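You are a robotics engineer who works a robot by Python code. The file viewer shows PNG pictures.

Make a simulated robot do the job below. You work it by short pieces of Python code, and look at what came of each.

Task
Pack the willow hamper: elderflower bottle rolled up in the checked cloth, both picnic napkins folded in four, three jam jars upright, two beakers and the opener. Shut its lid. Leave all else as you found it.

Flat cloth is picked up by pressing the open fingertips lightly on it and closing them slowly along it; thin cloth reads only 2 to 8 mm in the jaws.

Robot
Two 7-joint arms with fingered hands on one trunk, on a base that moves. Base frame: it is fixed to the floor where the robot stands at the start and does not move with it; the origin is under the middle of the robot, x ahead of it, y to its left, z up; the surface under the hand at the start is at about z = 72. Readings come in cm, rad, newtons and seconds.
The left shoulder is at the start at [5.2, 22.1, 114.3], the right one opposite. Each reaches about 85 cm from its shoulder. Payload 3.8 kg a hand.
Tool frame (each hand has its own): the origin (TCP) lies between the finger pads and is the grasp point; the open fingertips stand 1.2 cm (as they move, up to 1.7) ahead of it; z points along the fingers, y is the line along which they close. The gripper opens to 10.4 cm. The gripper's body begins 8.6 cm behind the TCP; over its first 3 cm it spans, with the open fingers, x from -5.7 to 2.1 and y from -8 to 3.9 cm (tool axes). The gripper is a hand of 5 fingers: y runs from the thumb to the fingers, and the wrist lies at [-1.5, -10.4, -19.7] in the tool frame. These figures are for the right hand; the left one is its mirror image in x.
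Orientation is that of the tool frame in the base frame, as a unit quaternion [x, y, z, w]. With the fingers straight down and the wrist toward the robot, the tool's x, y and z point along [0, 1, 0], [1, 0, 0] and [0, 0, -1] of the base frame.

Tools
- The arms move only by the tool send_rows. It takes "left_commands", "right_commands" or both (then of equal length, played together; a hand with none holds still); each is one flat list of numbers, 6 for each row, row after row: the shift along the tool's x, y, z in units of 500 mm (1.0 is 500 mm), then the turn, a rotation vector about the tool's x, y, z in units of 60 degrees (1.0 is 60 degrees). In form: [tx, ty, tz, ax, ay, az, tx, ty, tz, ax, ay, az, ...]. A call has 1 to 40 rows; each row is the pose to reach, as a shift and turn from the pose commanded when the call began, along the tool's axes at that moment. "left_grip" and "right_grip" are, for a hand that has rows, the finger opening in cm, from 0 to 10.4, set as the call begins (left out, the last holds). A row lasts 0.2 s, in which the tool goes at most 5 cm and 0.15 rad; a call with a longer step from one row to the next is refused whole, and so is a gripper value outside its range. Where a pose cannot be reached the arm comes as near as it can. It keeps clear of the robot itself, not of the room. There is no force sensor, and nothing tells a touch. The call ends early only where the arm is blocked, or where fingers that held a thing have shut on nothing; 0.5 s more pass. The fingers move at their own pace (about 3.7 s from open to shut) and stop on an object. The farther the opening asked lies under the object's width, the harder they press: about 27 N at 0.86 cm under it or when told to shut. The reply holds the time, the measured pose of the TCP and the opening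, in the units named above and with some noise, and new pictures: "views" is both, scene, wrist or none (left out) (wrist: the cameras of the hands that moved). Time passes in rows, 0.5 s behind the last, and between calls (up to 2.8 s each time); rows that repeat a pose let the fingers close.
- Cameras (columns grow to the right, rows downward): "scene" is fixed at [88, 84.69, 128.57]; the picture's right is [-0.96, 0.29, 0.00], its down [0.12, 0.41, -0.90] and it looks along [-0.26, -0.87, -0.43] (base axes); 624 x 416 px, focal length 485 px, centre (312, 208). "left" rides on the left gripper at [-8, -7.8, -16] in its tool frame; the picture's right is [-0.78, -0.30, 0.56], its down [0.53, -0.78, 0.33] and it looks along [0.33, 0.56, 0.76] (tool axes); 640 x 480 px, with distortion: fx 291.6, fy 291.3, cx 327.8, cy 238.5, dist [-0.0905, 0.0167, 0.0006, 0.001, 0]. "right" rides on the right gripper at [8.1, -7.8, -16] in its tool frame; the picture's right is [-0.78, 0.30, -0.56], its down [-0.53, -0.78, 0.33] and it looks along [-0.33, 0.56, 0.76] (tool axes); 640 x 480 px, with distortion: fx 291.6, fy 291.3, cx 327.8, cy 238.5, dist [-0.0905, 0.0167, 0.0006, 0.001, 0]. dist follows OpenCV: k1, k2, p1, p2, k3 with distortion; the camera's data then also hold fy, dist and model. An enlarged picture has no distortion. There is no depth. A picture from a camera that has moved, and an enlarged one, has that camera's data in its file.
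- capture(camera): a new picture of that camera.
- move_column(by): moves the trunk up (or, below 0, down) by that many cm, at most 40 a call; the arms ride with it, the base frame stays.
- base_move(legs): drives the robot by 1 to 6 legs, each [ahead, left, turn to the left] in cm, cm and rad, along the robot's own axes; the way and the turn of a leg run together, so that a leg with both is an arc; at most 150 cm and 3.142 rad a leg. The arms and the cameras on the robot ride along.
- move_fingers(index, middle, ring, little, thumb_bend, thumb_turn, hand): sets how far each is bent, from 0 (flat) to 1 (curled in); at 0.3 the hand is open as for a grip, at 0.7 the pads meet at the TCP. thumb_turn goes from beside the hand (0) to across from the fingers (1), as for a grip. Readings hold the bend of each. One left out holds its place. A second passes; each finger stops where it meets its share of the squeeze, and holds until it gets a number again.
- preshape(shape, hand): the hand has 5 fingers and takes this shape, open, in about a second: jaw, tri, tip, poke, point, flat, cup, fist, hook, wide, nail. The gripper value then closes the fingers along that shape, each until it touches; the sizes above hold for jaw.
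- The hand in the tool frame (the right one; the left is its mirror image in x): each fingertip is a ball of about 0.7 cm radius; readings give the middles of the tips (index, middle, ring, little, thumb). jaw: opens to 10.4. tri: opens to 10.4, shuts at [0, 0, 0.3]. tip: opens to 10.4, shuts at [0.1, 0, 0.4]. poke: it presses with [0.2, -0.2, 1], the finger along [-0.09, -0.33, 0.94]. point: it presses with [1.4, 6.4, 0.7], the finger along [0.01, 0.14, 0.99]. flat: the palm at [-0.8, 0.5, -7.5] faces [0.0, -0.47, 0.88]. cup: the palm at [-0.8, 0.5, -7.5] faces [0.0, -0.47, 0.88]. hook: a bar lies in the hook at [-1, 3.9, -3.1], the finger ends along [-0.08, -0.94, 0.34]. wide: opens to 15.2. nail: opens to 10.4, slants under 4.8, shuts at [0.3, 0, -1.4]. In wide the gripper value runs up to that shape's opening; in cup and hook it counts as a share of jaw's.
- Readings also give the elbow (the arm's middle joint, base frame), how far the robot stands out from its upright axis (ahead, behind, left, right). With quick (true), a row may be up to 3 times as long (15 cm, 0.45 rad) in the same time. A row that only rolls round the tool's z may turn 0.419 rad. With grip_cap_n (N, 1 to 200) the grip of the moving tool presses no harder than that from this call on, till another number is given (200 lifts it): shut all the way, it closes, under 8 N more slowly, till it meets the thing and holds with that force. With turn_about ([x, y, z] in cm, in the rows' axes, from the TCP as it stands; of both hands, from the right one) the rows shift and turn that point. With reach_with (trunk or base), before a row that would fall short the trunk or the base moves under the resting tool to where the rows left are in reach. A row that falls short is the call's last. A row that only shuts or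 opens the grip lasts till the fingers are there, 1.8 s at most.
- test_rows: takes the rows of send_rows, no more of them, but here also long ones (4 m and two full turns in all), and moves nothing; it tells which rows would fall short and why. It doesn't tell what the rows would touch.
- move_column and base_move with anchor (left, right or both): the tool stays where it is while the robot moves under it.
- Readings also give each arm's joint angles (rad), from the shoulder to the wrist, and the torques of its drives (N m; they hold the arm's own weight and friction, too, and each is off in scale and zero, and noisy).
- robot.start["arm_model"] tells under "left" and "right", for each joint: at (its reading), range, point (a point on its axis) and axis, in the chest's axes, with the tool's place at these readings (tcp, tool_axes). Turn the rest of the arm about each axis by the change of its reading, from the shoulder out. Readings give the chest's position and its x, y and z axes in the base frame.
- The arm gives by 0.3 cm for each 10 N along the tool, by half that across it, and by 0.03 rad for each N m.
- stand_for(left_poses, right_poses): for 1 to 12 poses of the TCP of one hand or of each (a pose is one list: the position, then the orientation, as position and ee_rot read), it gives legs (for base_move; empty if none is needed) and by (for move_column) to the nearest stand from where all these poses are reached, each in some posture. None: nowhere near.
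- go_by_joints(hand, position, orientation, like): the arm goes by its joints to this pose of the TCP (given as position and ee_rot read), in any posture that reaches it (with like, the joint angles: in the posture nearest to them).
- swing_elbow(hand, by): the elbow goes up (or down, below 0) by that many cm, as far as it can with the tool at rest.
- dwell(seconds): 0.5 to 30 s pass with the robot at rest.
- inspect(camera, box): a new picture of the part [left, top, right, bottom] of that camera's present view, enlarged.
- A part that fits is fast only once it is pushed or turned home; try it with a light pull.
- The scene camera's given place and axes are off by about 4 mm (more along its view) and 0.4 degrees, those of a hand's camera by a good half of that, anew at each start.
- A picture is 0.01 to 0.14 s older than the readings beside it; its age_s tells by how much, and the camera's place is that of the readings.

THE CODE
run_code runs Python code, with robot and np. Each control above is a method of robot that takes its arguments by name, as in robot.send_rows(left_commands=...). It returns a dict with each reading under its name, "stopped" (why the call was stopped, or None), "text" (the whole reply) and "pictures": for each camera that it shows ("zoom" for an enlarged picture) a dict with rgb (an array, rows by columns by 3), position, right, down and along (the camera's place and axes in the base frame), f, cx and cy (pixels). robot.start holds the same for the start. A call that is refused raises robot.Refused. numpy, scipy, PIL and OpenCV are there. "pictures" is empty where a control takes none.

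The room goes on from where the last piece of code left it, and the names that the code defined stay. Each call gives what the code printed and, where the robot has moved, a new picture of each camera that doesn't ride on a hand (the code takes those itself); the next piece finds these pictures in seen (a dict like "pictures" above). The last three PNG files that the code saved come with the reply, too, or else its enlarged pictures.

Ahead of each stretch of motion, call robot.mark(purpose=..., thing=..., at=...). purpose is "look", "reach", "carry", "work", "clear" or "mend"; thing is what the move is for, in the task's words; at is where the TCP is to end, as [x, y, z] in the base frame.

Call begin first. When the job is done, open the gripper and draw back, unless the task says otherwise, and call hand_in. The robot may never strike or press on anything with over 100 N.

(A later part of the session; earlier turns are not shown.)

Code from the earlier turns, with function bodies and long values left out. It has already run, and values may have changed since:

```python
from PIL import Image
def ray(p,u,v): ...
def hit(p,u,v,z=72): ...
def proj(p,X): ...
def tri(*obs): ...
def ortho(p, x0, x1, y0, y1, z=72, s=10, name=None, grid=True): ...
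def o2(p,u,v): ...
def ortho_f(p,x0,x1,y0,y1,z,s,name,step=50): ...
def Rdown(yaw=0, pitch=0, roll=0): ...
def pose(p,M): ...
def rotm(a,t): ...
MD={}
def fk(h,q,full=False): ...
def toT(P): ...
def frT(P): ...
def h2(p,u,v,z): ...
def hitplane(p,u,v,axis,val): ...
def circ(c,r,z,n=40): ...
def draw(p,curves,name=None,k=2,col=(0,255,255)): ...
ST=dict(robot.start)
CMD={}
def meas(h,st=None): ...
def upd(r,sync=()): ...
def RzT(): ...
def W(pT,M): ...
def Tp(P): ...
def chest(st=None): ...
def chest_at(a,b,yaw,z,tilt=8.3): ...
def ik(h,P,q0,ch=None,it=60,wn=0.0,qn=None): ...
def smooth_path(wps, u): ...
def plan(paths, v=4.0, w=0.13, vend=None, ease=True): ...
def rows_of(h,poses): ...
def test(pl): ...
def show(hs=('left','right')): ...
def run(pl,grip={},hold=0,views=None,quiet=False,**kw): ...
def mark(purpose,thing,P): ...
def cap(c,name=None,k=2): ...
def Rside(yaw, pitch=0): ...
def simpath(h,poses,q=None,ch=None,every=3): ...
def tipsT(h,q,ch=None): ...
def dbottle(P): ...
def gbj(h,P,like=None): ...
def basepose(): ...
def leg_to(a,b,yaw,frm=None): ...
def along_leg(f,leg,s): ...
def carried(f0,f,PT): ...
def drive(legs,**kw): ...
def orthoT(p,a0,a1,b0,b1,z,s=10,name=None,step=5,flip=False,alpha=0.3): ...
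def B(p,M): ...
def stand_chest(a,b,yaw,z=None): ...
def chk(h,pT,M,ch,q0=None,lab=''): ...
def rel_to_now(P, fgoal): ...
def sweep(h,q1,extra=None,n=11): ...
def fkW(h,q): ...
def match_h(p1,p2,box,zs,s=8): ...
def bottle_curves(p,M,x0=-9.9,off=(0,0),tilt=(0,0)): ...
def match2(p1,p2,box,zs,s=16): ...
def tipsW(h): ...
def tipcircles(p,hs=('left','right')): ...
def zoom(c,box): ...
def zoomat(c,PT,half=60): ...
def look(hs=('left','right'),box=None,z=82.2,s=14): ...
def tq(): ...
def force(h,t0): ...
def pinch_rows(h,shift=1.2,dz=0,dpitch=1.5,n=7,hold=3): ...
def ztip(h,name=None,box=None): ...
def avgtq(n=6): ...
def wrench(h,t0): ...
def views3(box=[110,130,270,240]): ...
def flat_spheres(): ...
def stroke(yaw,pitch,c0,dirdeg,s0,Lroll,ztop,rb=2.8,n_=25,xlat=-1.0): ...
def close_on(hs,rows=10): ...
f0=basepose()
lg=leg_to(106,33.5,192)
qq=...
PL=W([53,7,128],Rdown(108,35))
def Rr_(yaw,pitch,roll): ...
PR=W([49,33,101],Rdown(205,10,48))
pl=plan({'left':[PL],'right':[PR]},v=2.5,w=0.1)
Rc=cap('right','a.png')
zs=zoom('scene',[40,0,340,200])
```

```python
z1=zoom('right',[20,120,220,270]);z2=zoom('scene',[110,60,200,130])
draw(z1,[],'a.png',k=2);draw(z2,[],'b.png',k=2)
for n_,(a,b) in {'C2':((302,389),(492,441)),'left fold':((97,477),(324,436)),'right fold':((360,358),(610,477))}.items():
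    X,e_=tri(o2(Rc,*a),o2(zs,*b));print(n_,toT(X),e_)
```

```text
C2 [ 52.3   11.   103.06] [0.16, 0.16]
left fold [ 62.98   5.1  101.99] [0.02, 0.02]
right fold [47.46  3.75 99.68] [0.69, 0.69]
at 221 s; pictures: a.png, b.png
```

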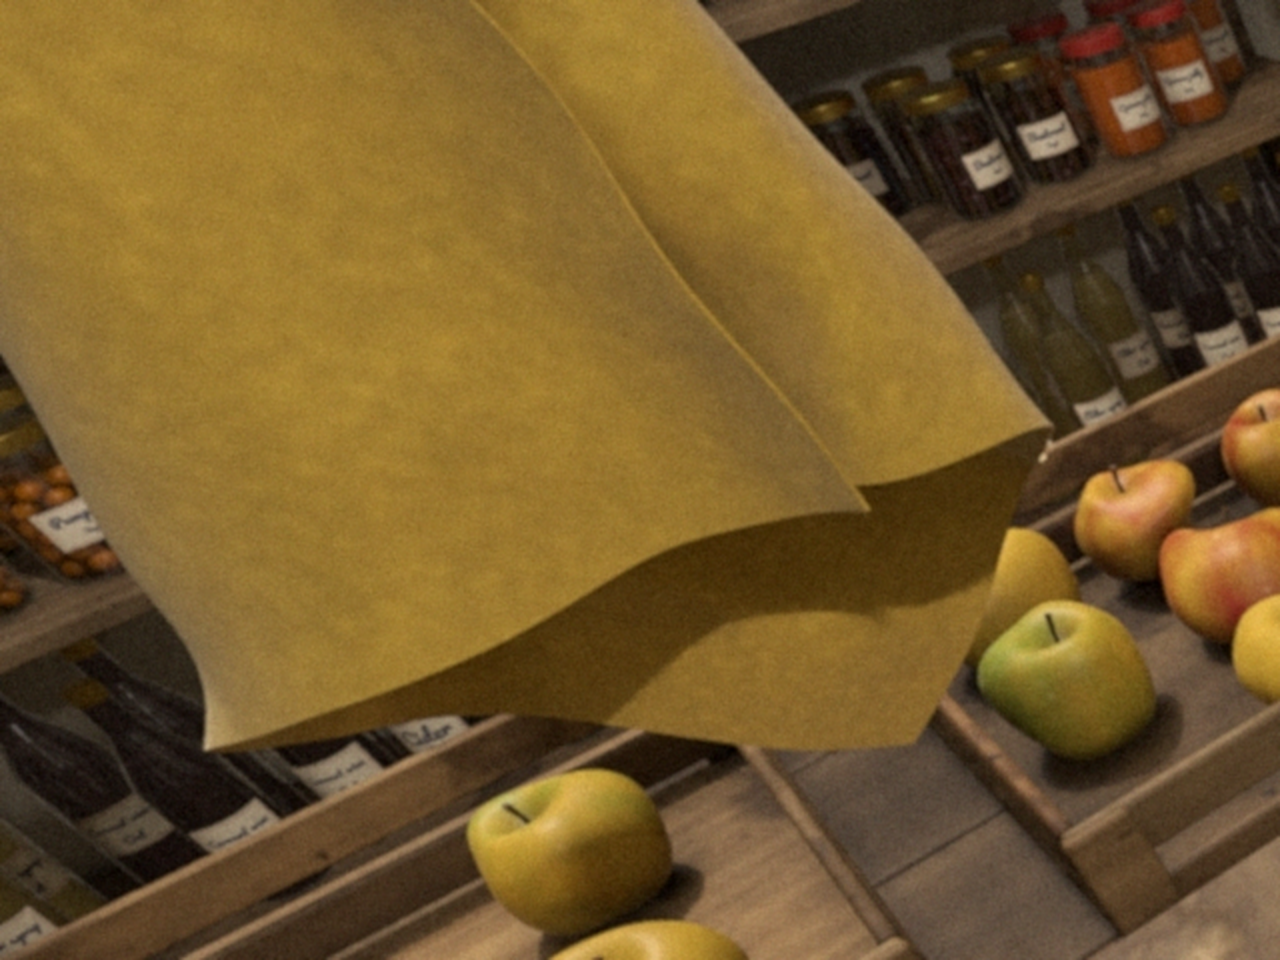

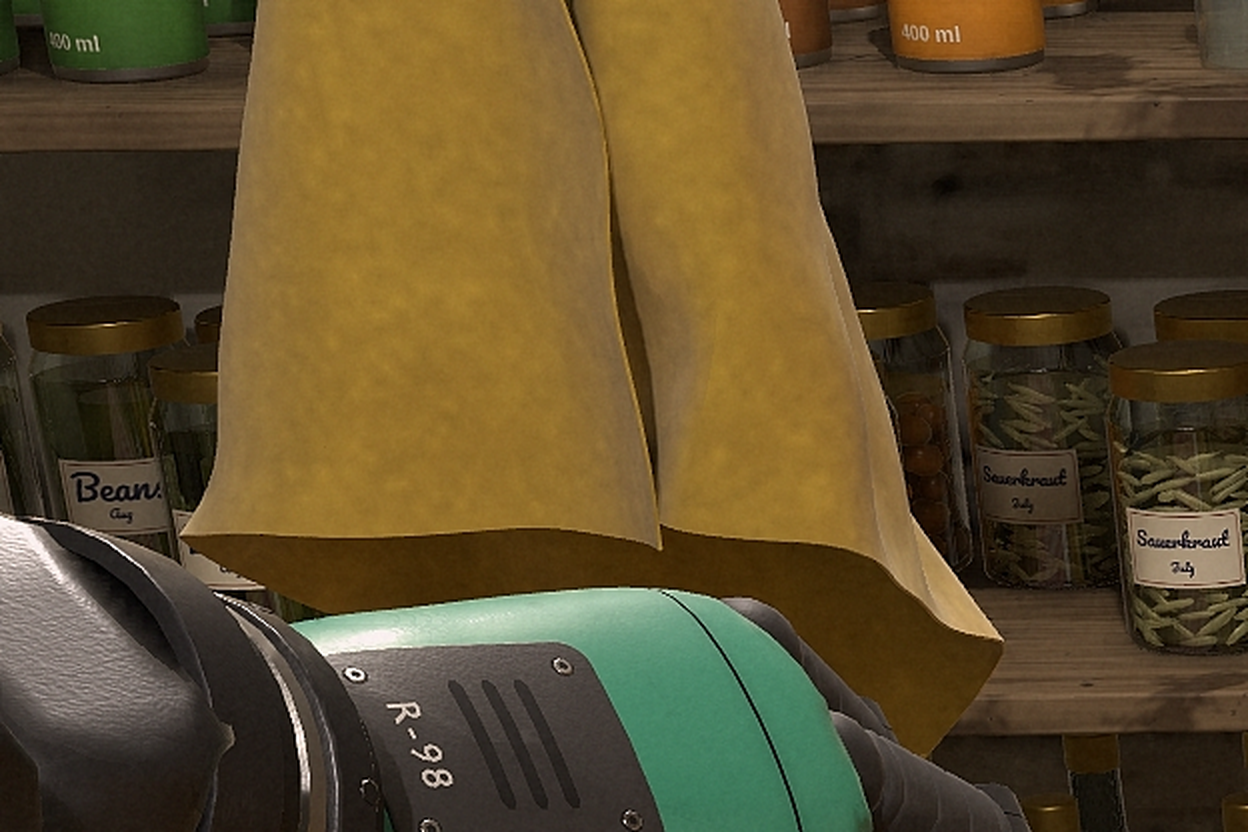

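```python
def dens(P,n=40):
    P=np.array(P,float);s=np.r_[0,np.cumsum(np.linalg.norm(np.diff(P,axis=0),axis=1))];t=np.linspace(0,s[-1],n);return np.stack([np.interp(t,s,P[:,i]) for i in range(2)],1)
print('C2',toT(tri(o2(z1,868,512),o2(z2,661,550))[0]),tri(o2(z1,868,512),o2(z2,661,550))[1])
for nme,cr,cs in [('C3 hem',[(865,486),(910,478),(980,455),(1050,426)],[(661,525),(720,535),(800,541),(850,552),(880,580),(925,615),(1003,641)]),('C2 hem',[(868,512),(760,520),(680,545),(560,615),(400,685),(207,749)],[(661,550),(580,531),(500,530),(400,540),(290,535),(181,537)])]:
    D=dens(cs,60)
    for a in dens(cr,6):
        rs=[tri(o2(z1,*a),o2(z2,*b)) for b in D];i=int(np.argmin([x[1][0] for x in rs]));print(nme,a.round(0),D[i].round(0),toT(rs[i][0]),rs[i][1][0])
print('C4',toT(tri(o2(z1,920,745),o2(z2,900,790))[0]))
print(toT(Rc['position']))
```

```text
C2 [ 52.45  10.63 102.81] [0.06, 0.06]
C3 hem [865. 486.] [698. 531.] [ 52.07   9.24 102.77] 0.0
C3 hem [903. 479.] [717. 534.] [ 51.54  10.09 102.9 ] 0.0
C3 hem [941. 468.] [748. 537.] [ 50.9   10.37 102.9 ] 0.0
C3 hem [978. 456.] [780. 539.] [ 50.26  10.66 102.92] 0.0
C3 hem [1014.  441.] [842. 550.] [ 49.35   9.64 102.46] 0.0
C3 hem [1050.  426.] [848. 551.] [ 48.92  10.98 102.85] 0.1
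C2 hem [868. 512.] [661. 550.] [ 52.45  10.63 102.81] 0.06
C2 hem [728. 530.] [637. 544.] [ 54.27   5.09 101.57] 0.0
C2 hem [601. 591.] [483. 532.] [ 56.7   7.  102.3] 0.02
C2 hem [474. 653.] [369. 539.] [ 58.94   6.74 102.15] 0.0
C2 hem [342. 704.] [271. 535.] [ 61.07   5.89 102.03] 0.02
C2 hem [207. 749.] [181. 537.] [ 63.29   4.2  101.67] 0.02
C4 [52.26 -0.63 93.57]
[ 55.77  43.36 116.02]
at 221 s; pictures: none, as the robot has not moved
```

```python
def Ryz(yawy,tilt):
    y=np.array([np.cos(np.radians(yawy)),np.sin(np.radians(yawy)),0]);h=np.array([-y[1],y[0],0]);t=np.radians(tilt)
    z=h*np.cos(t)+np.array([0,0,1.])*np.sin(t);return np.stack([np.cross(y,z),y,z],1)
Mc=Ryz(226,28);print(Mc)
PL=W([53,7,134],Rdown(108,35))
tgt=np.array([55.6,8.2,110.8]);hdir=np.array([Mc[0,2],Mc[1,2],0]);hdir/=np.linalg.norm(hdir)
pre=tgt-7*hdir-[0,0,6]
pl=plan({'left':[PL],'right':[W(pre,Mc)]},v=2.5,w=0.12)
test({'left':pl['left']+[PL]*2,'right':pl['right']+[W(tgt-[0,0,4.3],Mc),W(tgt,Mc)]})
simpath('right',pl['right']+[W(tgt-[0,0,4.3],Mc),W(tgt,Mc)],every=2);simpath('left',pl['left'],every=20)
```

```text
[[-0.34 -0.69  0.64]
 [ 0.33 -0.72 -0.61]
 [ 0.88  0.    0.47]]
15 rows: every row is in reach
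0 [ 1.4   1.11 -1.3   1.79  2.02 -0.54  0.33] 0.0 0.00 elb [ 76.73  75.21 110.54] wr [ 53.19  52.18 110.79]
2 [ 1.31  0.99 -1.21  1.67  2.26 -0.59  0.19] 0.0 0.00 elb [ 74.93  72.79 108.27] wr [ 50.83  50.34 108.71]
4 [ 1.22  0.85 -1.13  1.53  2.45 -0.67  0.1 ] 0.0 0.00 elb [ 73.36  69.56 105.53] wr [ 48.71  47.72 105.96]
6 [ 1.15  0.69 -1.06  1.38  2.59 -0.75  0.04] 0.0 0.00 elb [ 72.25  65.61 102.83] wr [ 47.09  44.36 102.81]
8 [ 1.11  0.51 -1.01  1.21  2.71 -0.85  0.01] 0.0 0.00 elb [ 71.66  60.95 100.55] wr [46.06 40.25 99.47]
10 [ 1.08  0.32 -0.96  1.02  2.81 -0.96 -0.02] 0.0 0.00 elb [71.6  55.56 99.05] wr [45.69 35.43 96.14]
12 [ 1.08  0.19 -0.93  0.87  2.86 -1.04 -0.02] 0.0 0.00 elb [71.86 51.83 98.67] wr [45.81 32.18 94.21]
14 [ 1.07  0.21 -0.96  1.19  2.84 -0.75  0.05] 0.0 0.00 elb [71.93 52.56 98.48] wr [ 50.84  27.32 100.21]
0 [ 1.84  0.62 -0.88  0.92  2.28 -1.54 -0.86] 0.0 0.00 elb [ 84.49  -9.2  119.43] wr [ 57.71 -12.37 138.32]
12 [ 2.03  0.48 -0.9   0.63  2.25 -1.65 -0.87] 0.0 0.00 elb [ 83.34  -5.66 124.59] wr [ 57.71 -12.37 144.15]
at 221 s; pictures: scene
```

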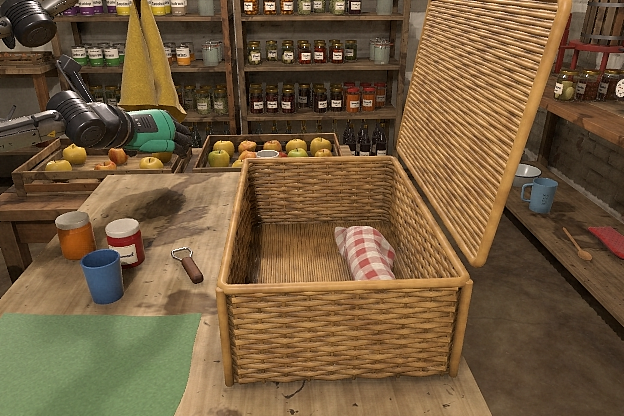

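```python
pre=tgt-6.5*hdir-[0,0,5.0]
pl=plan({'left':[PL],'right':[W(pre,Mc)]},v=2.5,w=0.12)
mark('reach','yellow napkin',frT(tgt))
r=run(pl,grip={'right':4.0})
Rd=cap('right');draw(Rd,tipcircles(Rd,['right'])+[frT([tgt]),frT([[52.45,10.63,108.8]])],'a.png');z2=zoom('scene',[100,30,220,150]);draw(z2,tipcircles(z2,['right'])+[frT([tgt])],'b.png',k=2)
```

```text
left T [ 53.08   6.88 133.99] err [ 0.08 -0.12 -0.01] 0.006 grip 0.0 bend [0.69, 0.72, 0.72, 0.71, 0.72, 1.0] q [ 2.02  0.47 -0.88  0.62  2.24 -1.66 -0.87] elb [ 83.26  -5.64 124.6 ]
right T [ 50.9   12.72 105.81] err [-0.03  0.01  0.01] 0.002 grip 4.03 bend [0.54, 0.55, 0.54, 0.55, 0.54, 1.0] q [ 0.98  0.1  -0.64  0.92  2.51 -1.06  0.13] elb [73.48 50.09 96.61]
at 224 s; pictures: scene, a.png, b.png
```

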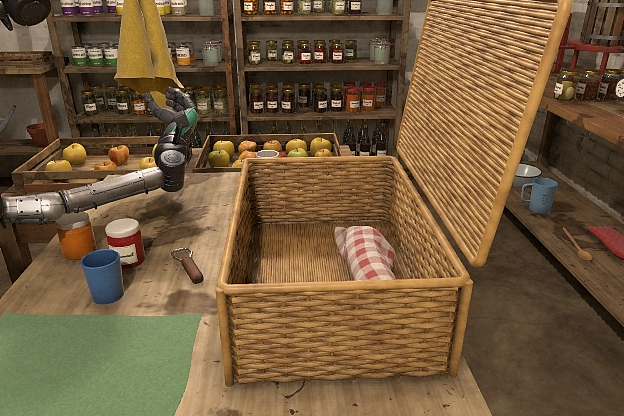

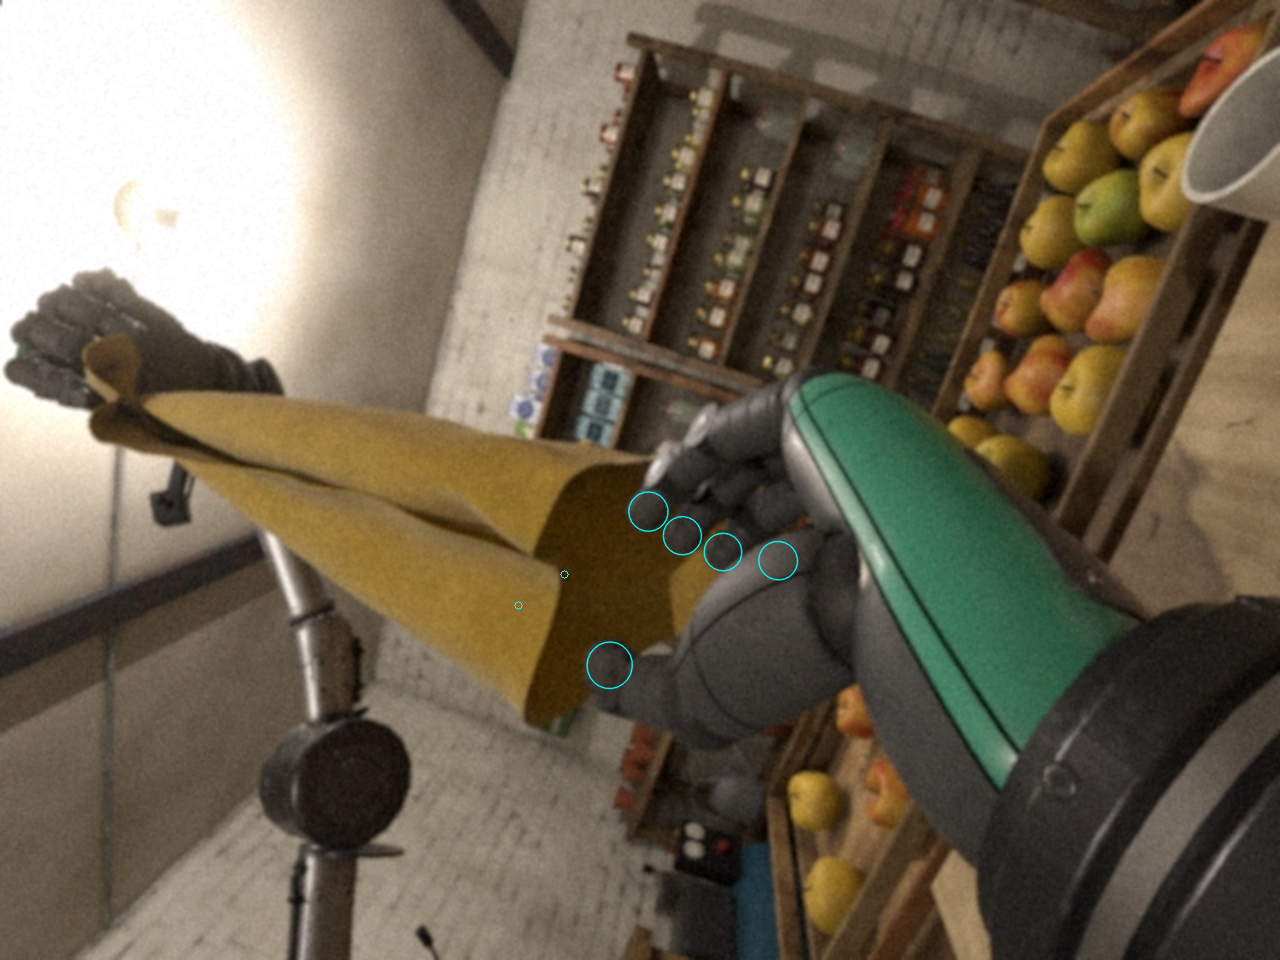

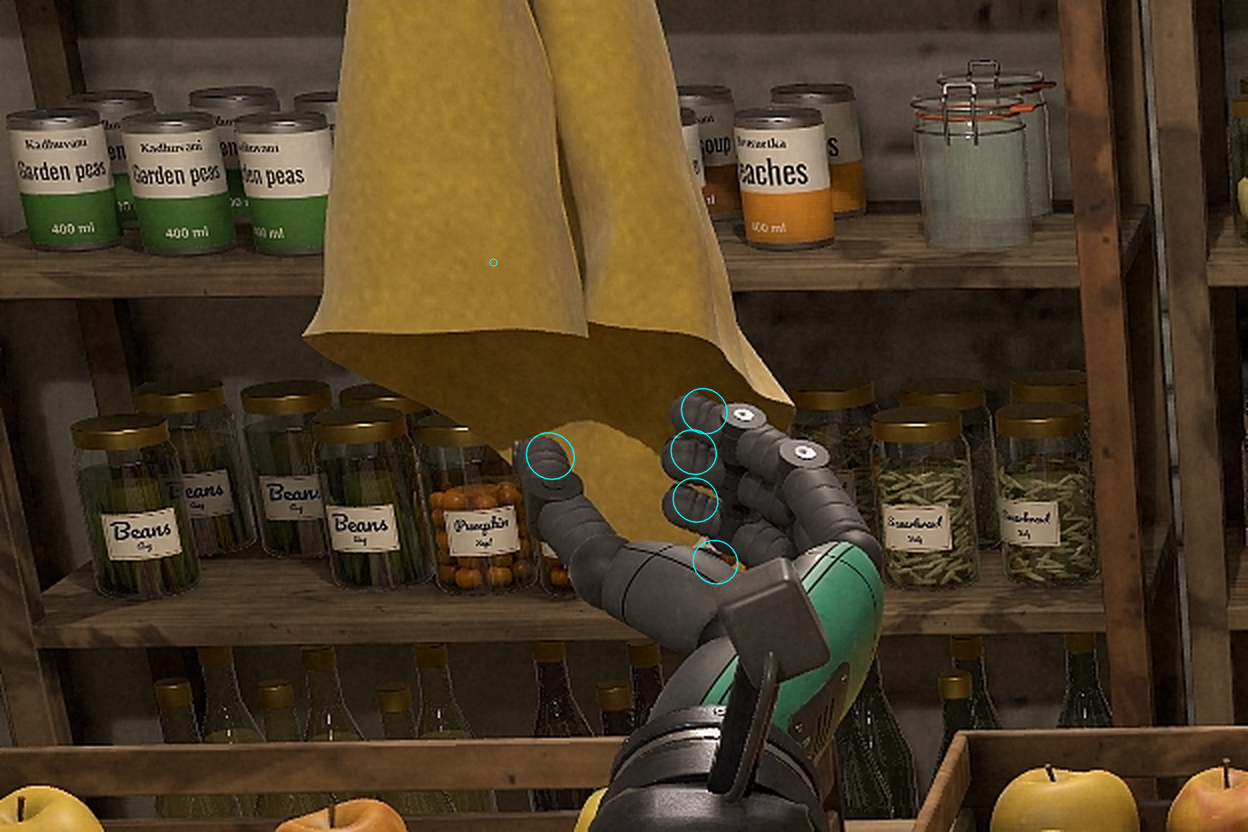

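```python
z3=zoom('right',[200,220,380,380]);draw(z3,[],'a.png',k=2)
z1s=dict(z1);z1s['position']=z1['position']+[0,0,6]
print('C2',[(toT(X),e_) for X,e_ in [tri(o2(z1s,868,512),o2(Rd,560,572))]])
D=dens([(560,572),(556,610),(545,650),(530,690),(524,718)],60)
for a in dens([(868,512),(760,520),(680,545),(560,615),(400,685),(207,749)],8):
    rs=[tri(o2(z1s,*a),o2(Rd,*b)) for b in D];i=int(np.argmin([x[1][0] for x in rs]));print(a.round(0),D[i].round(0),toT(rs[i][0]),rs[i][1][0])
D=dens([(586,336),(520,330),(450,329),(380,333),(303,335)],80)
for a in dens([(560,572),(556,610),(545,650),(530,690),(524,718)],8):
    rs=[tri(o2(Rd,*a),o2(z2,*b)) for b in D];i=int(np.argmin([x[1][0] for x in rs]));print(a.round(0),D[i].round(0),toT(rs[i][0]),rs[i][1][0])
print('C3',toT(tri(o2(Rd,533,555),o2(z2,590,322))[0]))
```

```text
C2 [(array([ 52.41,  10.74, 108.93]), [0.04, 0.04])]
[868. 512.] [560. 575.] [ 52.45  10.81 108.93] 0.0
[767. 519.] [558. 592.] [ 53.82   9.42 109.06] 0.01
[671. 550.] [554. 618.] [ 55.36   8.67 109.04] 0.01
[583. 601.] [543. 654.] [ 56.97   8.98 108.99] 0.0
[492. 645.] [532. 686.] [ 58.45   9.2  109.07] 0.0
[399. 685.] [526. 710.] [ 59.86   9.01 109.06] 0.0
[303. 717.] [524. 718.] [ 61.16   8.06 109.07] 0.2
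[207. 749.] [524. 718.] [ 62.41   6.84 109.08] 0.52
[560. 572.] [586. 336.] [ 52.36  10.85 108.92] 0.03
[558. 593.] [554. 333.] [ 53.52  10.19 108.9 ] 0.01
[555. 615.] [522. 330.] [ 54.66   9.67 108.89] 0.02
[549. 636.] [489. 330.] [ 55.69   9.55 108.9 ] 0.02
[543. 656.] [454. 329.] [ 56.82   9.38 108.93] 0.01
[535. 676.] [425. 330.] [ 57.63   9.7  108.95] 0.0
[529. 697.] [396. 332.] [ 58.46   9.97 108.94] 0.01
[524. 718.] [360. 334.] [ 59.6    9.85 108.9 ] 0.01
C3 [ 51.67  12.25 109.68]
at 224 s; pictures: a.png
```

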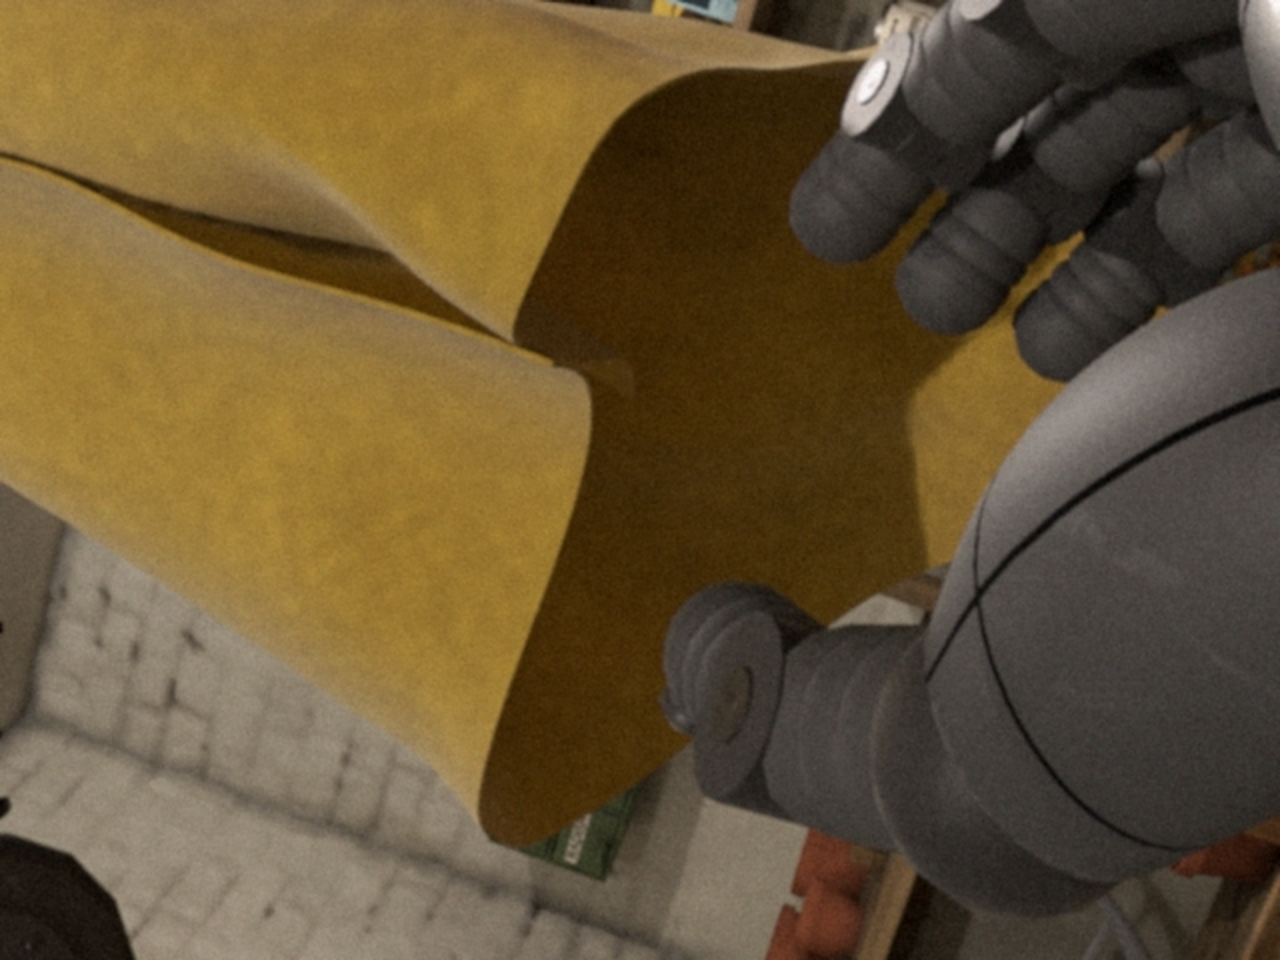

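```python
acc=[zoom('right',[250,260,314,308]) for i in range(6)];z4=acc[0]
m=np.mean([a['rgb'].astype(float) for a in acc],0)
im=np.clip((m-20)*3.0,0,255).astype(np.uint8);Image.fromarray(im).resize((1280,960),Image.LANCZOS).save('a.png')
print(toT(Rd['position']))
for uv in [(635,392),(635,362),(515,340),(590,385)]:
    print(uv,[hitplane(*o2(z3,*uv),1,b).round(1).tolist() for b in (10.5,9,7.5,6)])
```

```text
[ 43.48  30.75 105.3 ]
(635, 392) [[52.4, 10.5, 108.4], [53.1, 9.0, 108.7], [53.7, 7.5, 108.9], [54.4, 6.0, 109.1]]
(635, 362) [[52.0, 10.5, 108.5], [52.6, 9.0, 108.8], [53.3, 7.5, 109.0], [53.9, 6.0, 109.3]]
(515, 340) [[52.3, 10.5, 110.1], [52.9, 9.0, 110.5], [53.6, 7.5, 110.8], [54.2, 6.0, 111.2]]
(590, 385) [[52.5, 10.5, 109.0], [53.2, 9.0, 109.3], [53.8, 7.5, 109.6], [54.5, 6.0, 109.8]]
at 224 s; pictures: a.png
```

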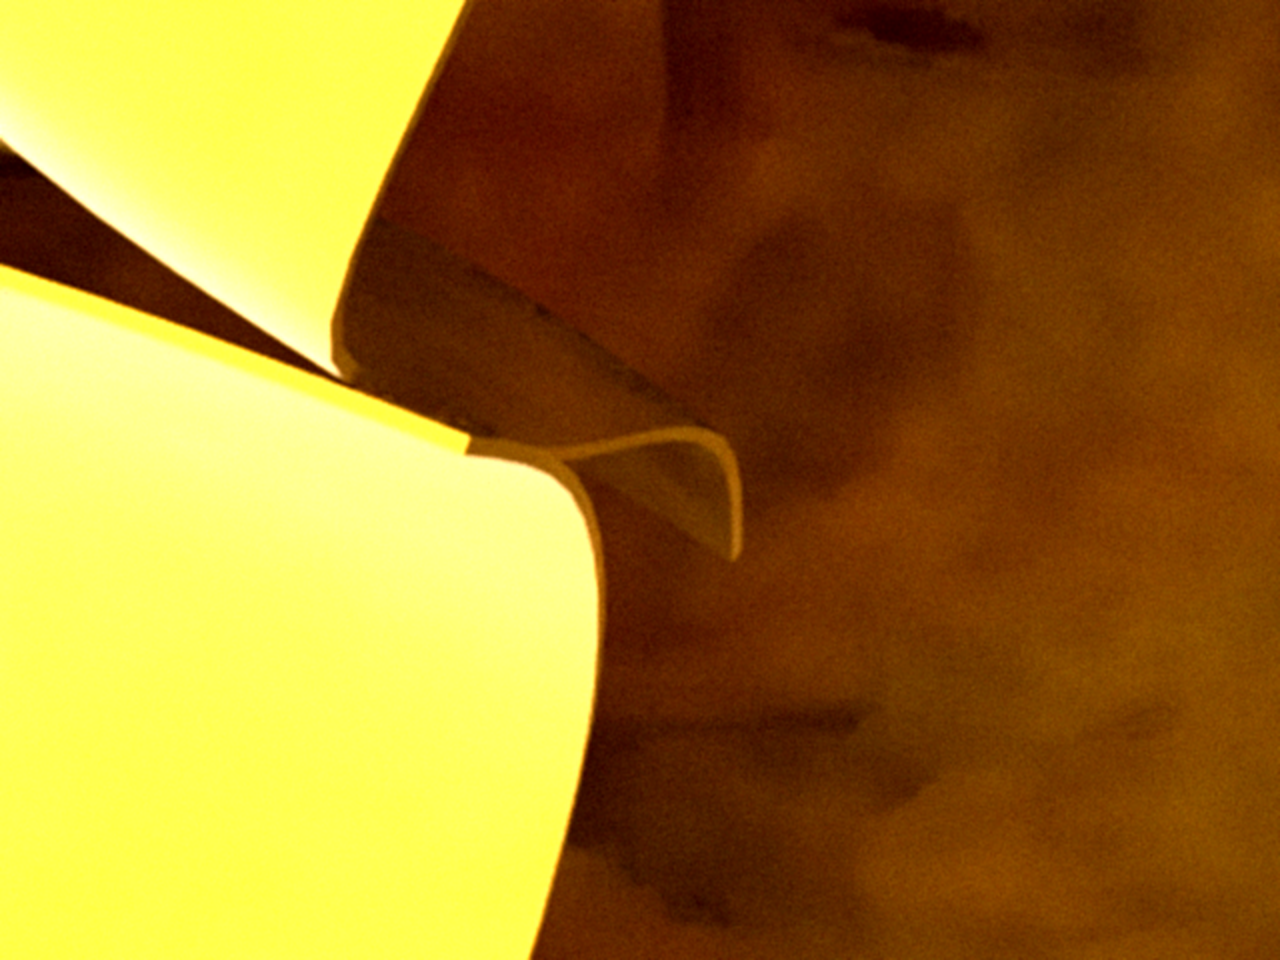

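```python
show()
ps=cap('scene','c.png');pr=cap('right','a.png');pl_=cap('left','b.png')
```

```text
left T [ 53.08   6.88 133.99] err [ 0.08 -0.12 -0.01] 0.006 grip 0.0 bend [0.69, 0.72, 0.72, 0.71, 0.72, 1.0] q [ 2.02  0.47 -0.88  0.62  2.24 -1.66 -0.87] elb [ 83.26  -5.64 124.6 ]
right T [ 50.9   12.72 105.81] err [-0.03  0.01  0.01] 0.002 grip 4.03 bend [0.54, 0.55, 0.54, 0.55, 0.54, 1.0] q [ 0.98  0.1  -0.64  0.92  2.51 -1.06  0.13] elb [73.48 50.09 96.61]
at 224 s; pictures: c.png, a.png, b.png
```

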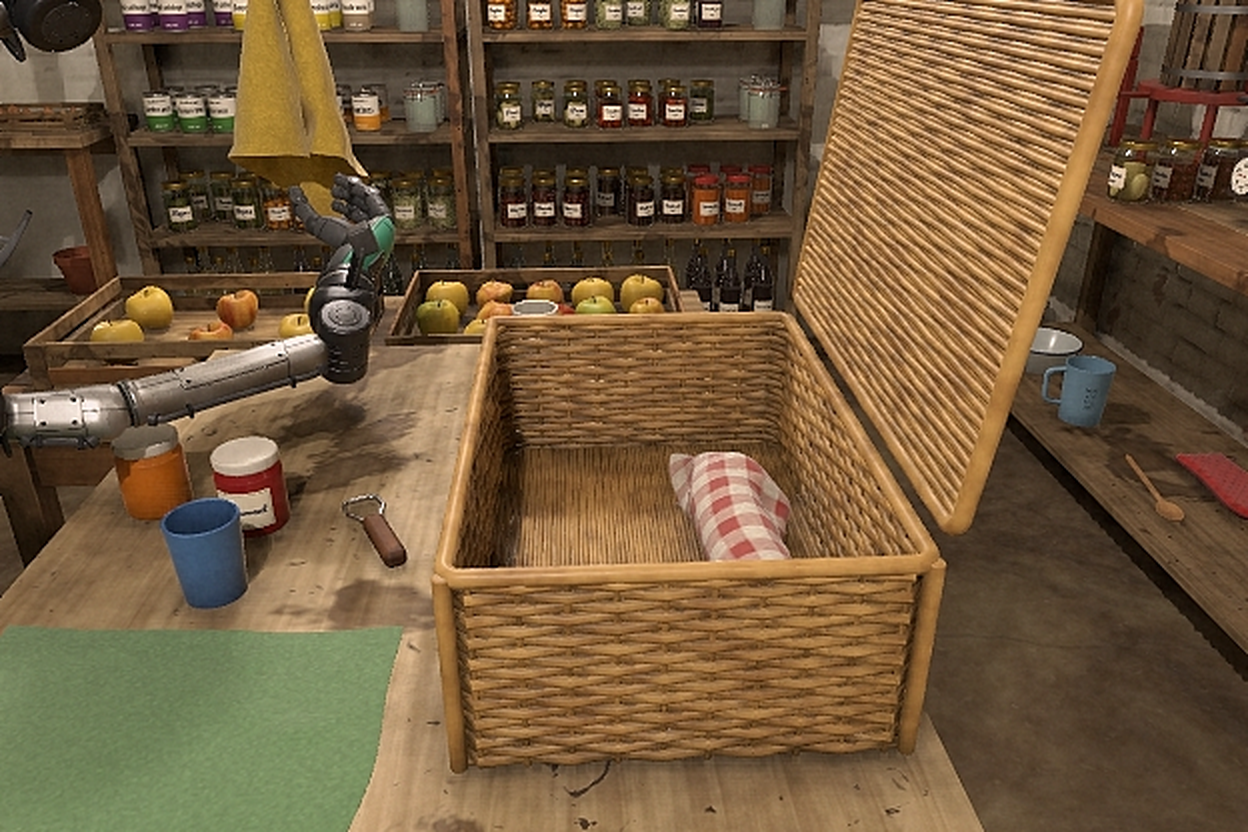

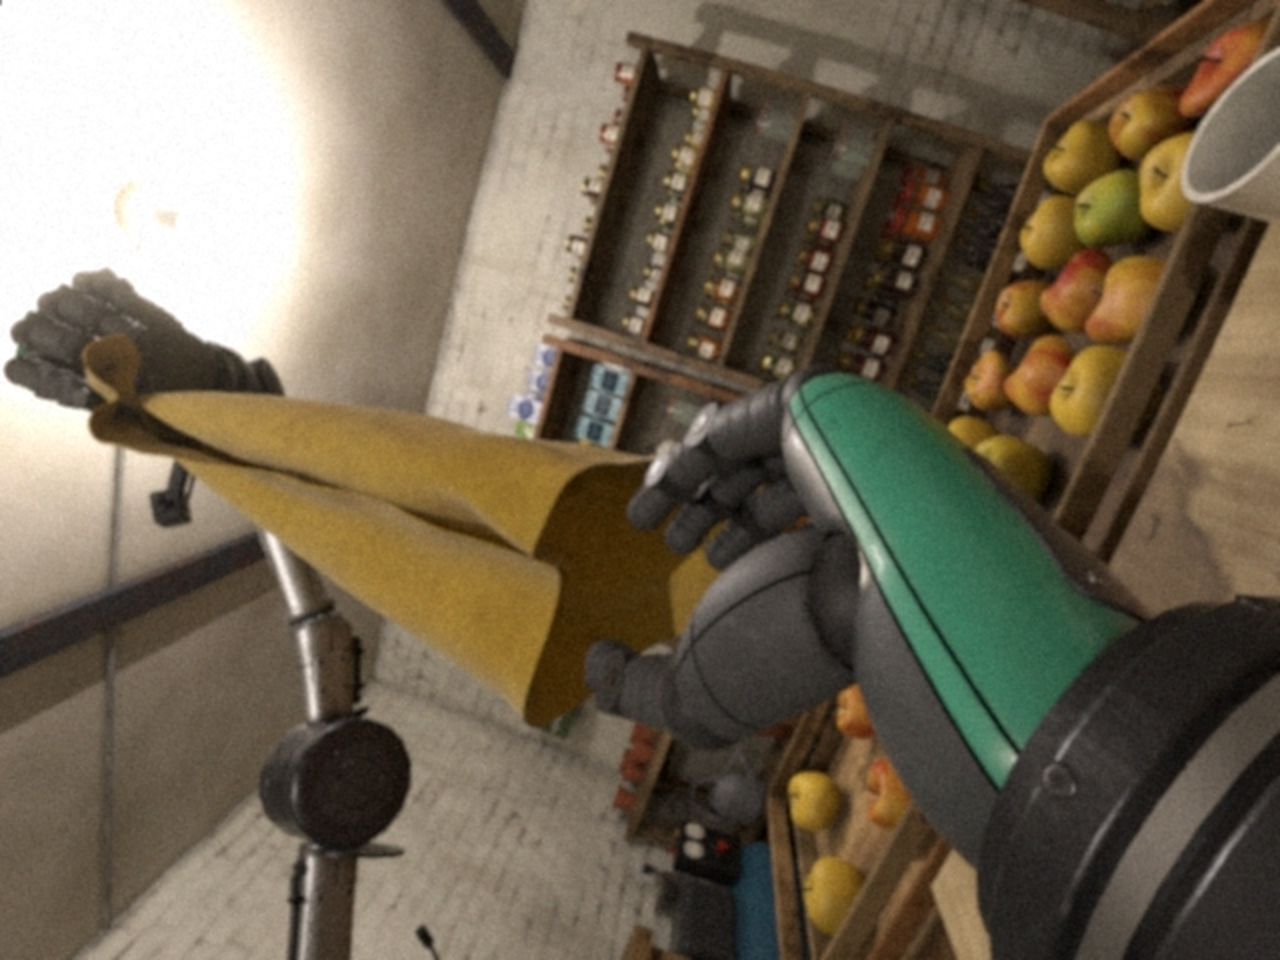

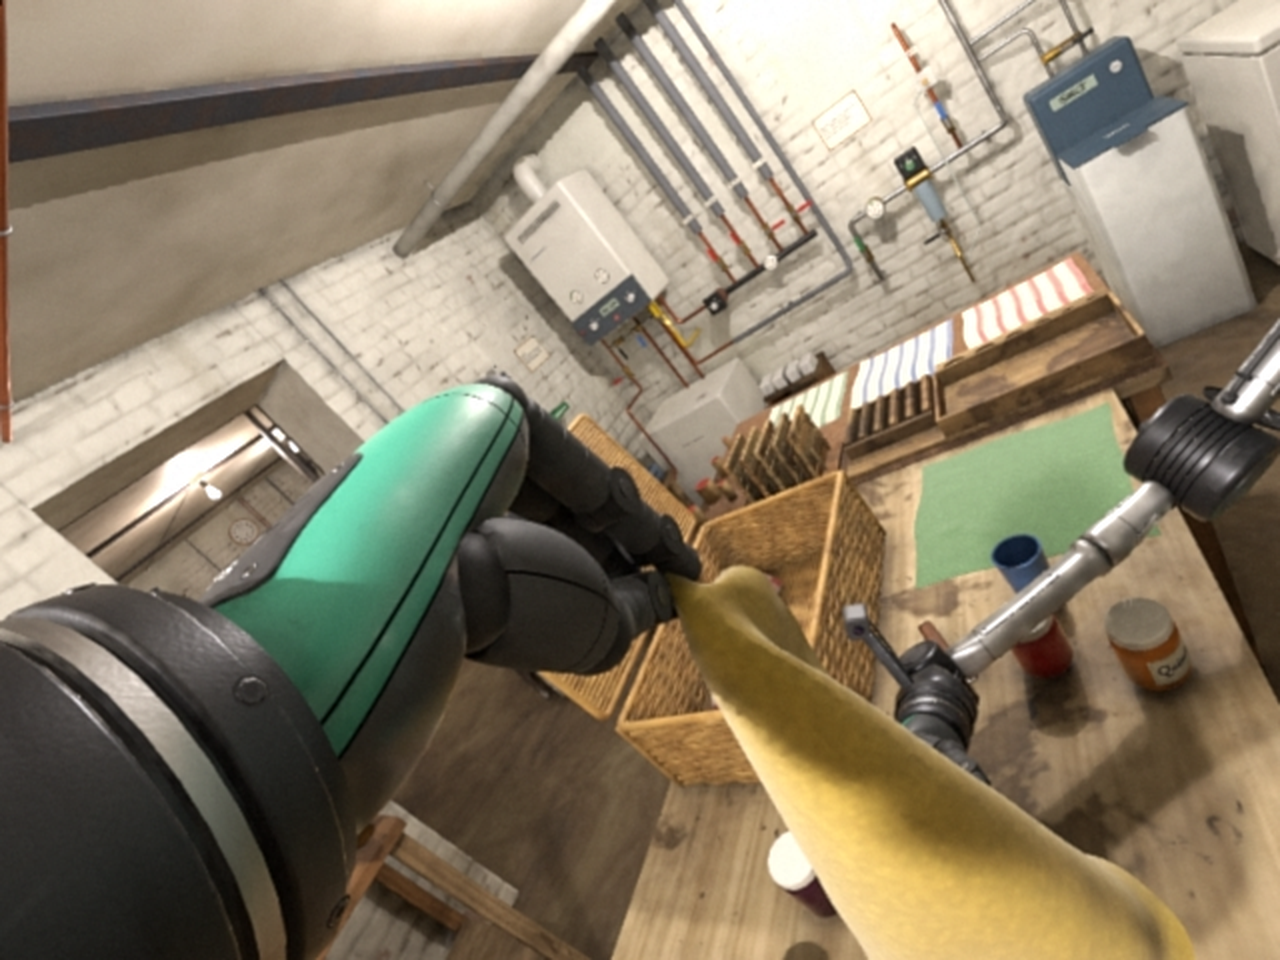

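```python
zr=zoom('right',[230,200,390,380]);Image.fromarray(zr['rgb']).save('a.png');print(zr['rgb'].shape)
zs=zoom('scene',[105,30,205,130]);Image.fromarray(zs['rgb']).save('b.png');print(zs['rgb'].shape)
print(toT(pr['position']),toT(ps['position']),toT(pl_['position']))
print(toT(tipsW('right')))
print(Tp(CMD['right'])[1])
```

```text
(480, 640, 3)
(416, 624, 3)
[ 43.48  30.75 105.3 ] [ 25.84 120.52 128.57] [ 65.46  -5.6  142.52]
[[ 49.05  10.77 106.52]
 [ 49.68  10.14 105.1 ]
 [ 49.9    9.73 103.47]
 [ 49.44  10.06 101.5 ]
 [ 53.08  14.54 105.98]]
[[-0.34 -0.69  0.64]
 [ 0.33 -0.72 -0.61]
 [ 0.88  0.    0.47]]
at 224 s; pictures: a.png, b.png
```

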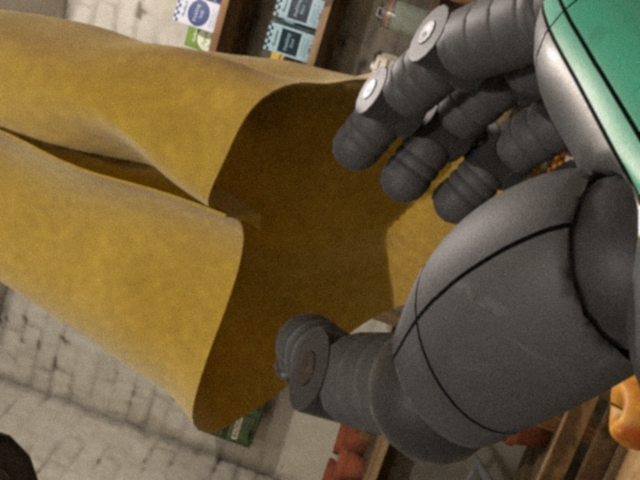

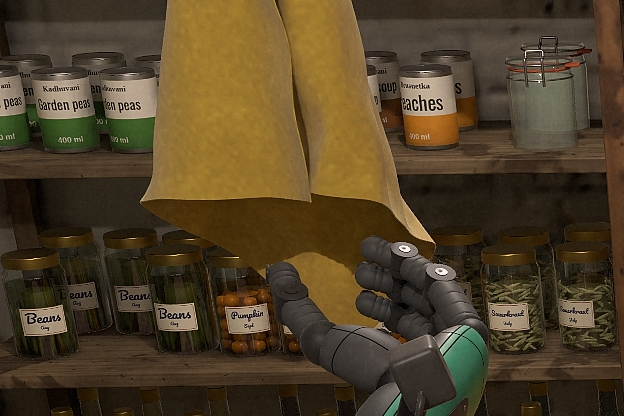

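```python
def curve_match(p1,c1,p2,c2,n=200):
    c2=np.array(c2,float);s=np.r_[0,np.cumsum(np.linalg.norm(np.diff(c2,axis=0),axis=1))];t=np.linspace(0,s[-1],n)
    C=np.stack([np.interp(t,s,c2[:,0]),np.interp(t,s,c2[:,1])],1)
    for u,v in c1:
        res=[tri((p1,u,v),(p2,*c)) for c in C];e=np.array([max(r[1]) for r in res]);k=e.argmin()
        ok=[toT(r[0]) for r,x in zip(res,e) if x<e[k]+0.1]
        print((u,v),toT(res[k][0]).round(1),e[k],'range',ok[0].round(1),ok[-1].round(1))
curve_match(zr,[(197,420),(215,432),(250,410),(280,390),(350,332),(395,308)],zs,[(141,203),(160,220),(190,232),(215,243),(240,258),(265,275),(320,305),(372,328)])
print(toT(tri((zr,243,228),(zs,311,203))[0]),tri((zr,243,228),(zs,311,203))[1])
ch=chest()
for yy in(226,236,244):
    q=chk('right',[56.8,9.3,111],Ryz(yy,28),ch,ST['right_joint angles'],str(yy))
print(MD['right']['rng'])
```

```text
(197, 420) [ 47.   26.2 106.1] 0.0 range [ 48.2  24.7 106.2] [ 46.5  26.8 106. ]
(215, 432) [ 48.4  24.5 106.1] 0.0 range [ 57.   13.5 107.5] [ 46.6  26.7 105.9]
(250, 410) [ 48.7  23.5 106. ] 0.0 range [ 58.1  10.6 107.1] [ 46.7  26.2 105.8]
(280, 390) [ 49.   22.6 105.8] 0.0 range [ 59.1   7.7 106.6] [ 46.9  25.6 105.7]
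(350, 332) [ 48.4  21.7 105.2] 0.0 range [ 50.2  18.6 105.1] [ 47.2  24.  105.3]
(395, 308) [ 49.8  17.7 104.5] 0.0 range [ 52.7  12.  104.1] [ 47.5  22.3 104.9]
[ 52.28  11.16 108.86] [0.02, 0.02]
226 right [ 0.84  0.05 -0.56  1.29  2.23 -0.86  0.37] err 0.0 0.00 d 53 elb [76. 50. 94.] wr [ 52.  28. 100.]
236 right [ 0.94 -0.02 -0.52  1.07  2.25 -1.11  0.37] err 0.0 0.00 d 56 elb [75. 47. 96.] wr [ 49.  27. 100.]
244 right [ 1.04 -0.12 -0.43  0.84  2.2  -1.33  0.37] err 0.0 0.00 d 59 elb [74. 44. 99.] wr [ 46.  26. 100.]
[[-1.15  2.97]
 [-0.4   2.57]
 [-2.57  2.57]
 [ 0.03  2.51]
 [-2.86  2.86]
 [-2.01  2.01]
 [-3.    3.  ]]
at 224 s; pictures: none, as the robot has not moved
```

```python
Mc=Ryz(237,28)
mark('reach','yellow napkin',frT([56.2,9.4,111.2]))
pl=plan({'right':[W([56.2,9.6,106.2],Mc),W([57.0,9.1,108.5],Mc),W([56.4,9.3,111.2],Mc)]},v=[3,2,2])
run(pl,grip={'right':3.4})
zr=zoom('right',[230,200,390,380]);Image.fromarray(zr['rgb']).save('a.png')
zs=zoom('scene',[105,30,205,130]);Image.fromarray(zs['rgb']).save('b.png')
print(toT(tipsW('right')))
```

```text
right T [ 56.31   9.25 111.24] err [-0.09 -0.05  0.04] 0.003 grip 3.5 bend [0.57, 0.57, 0.57, 0.57, 0.56, 1.0] q [ 1.04  0.07 -0.72  1.02  2.51 -1.06  0.28] elb [72.74 48.79 97.99]
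[[ 55.04   7.2  111.94]
 [ 55.72   6.73 110.48]
 [ 56.12   6.44 108.93]
 [ 55.71   6.49 106.93]
 [ 57.72  11.17 111.29]]
at 226 s; pictures: scene, a.png, b.png
```

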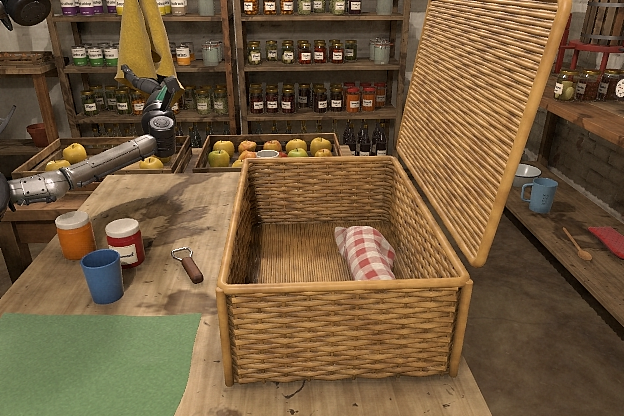

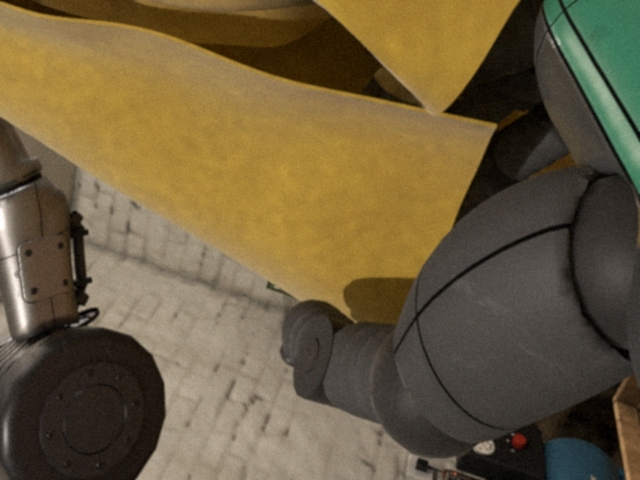

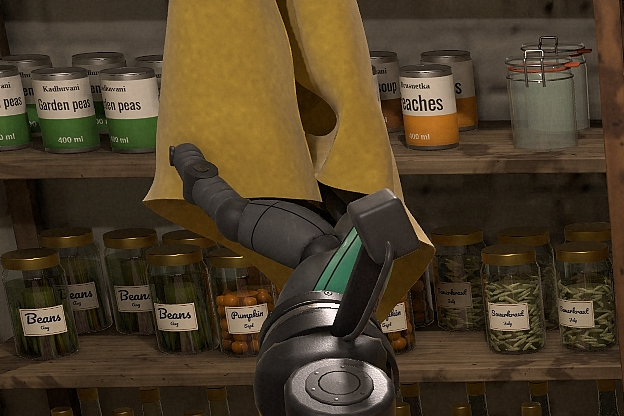

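```python
mark('reach','yellow napkin',frT([55.5,9.7,111.4]))
pl=plan({'right':[W([55.5,9.7,111.4],Mc)]},v=0.5)
run(pl,grip={'right':0},hold=3)
t=np.array(ST['right_fingertips']);print(t.tolist())
zr=zoom('right',[200,170,420,380]);Image.fromarray(zr['rgb']).save('a.png')
zs=zoom('scene',[105,30,205,130]);Image.fromarray(zs['rgb']).save('b.png')
```

```text
right T [ 55.47   9.7  111.44] err [-0.03  0.    0.04] 0.004 grip 0.0 bend [0.7, 0.71, 0.72, 0.72, 0.7, 1.0] q [ 1.06  0.06 -0.7   0.99  2.51 -1.09  0.28] elb [72.49 48.62 98.52]
[[0.7, 0.34, 0.45], [-1.18, 0.02, 0.48], [-2.75, 0.01, 0.03], [-4.19, 0.19, -1.35], [0.01, -1.01, 0.44]]
at 230 s; pictures: scene, a.png, b.png
```

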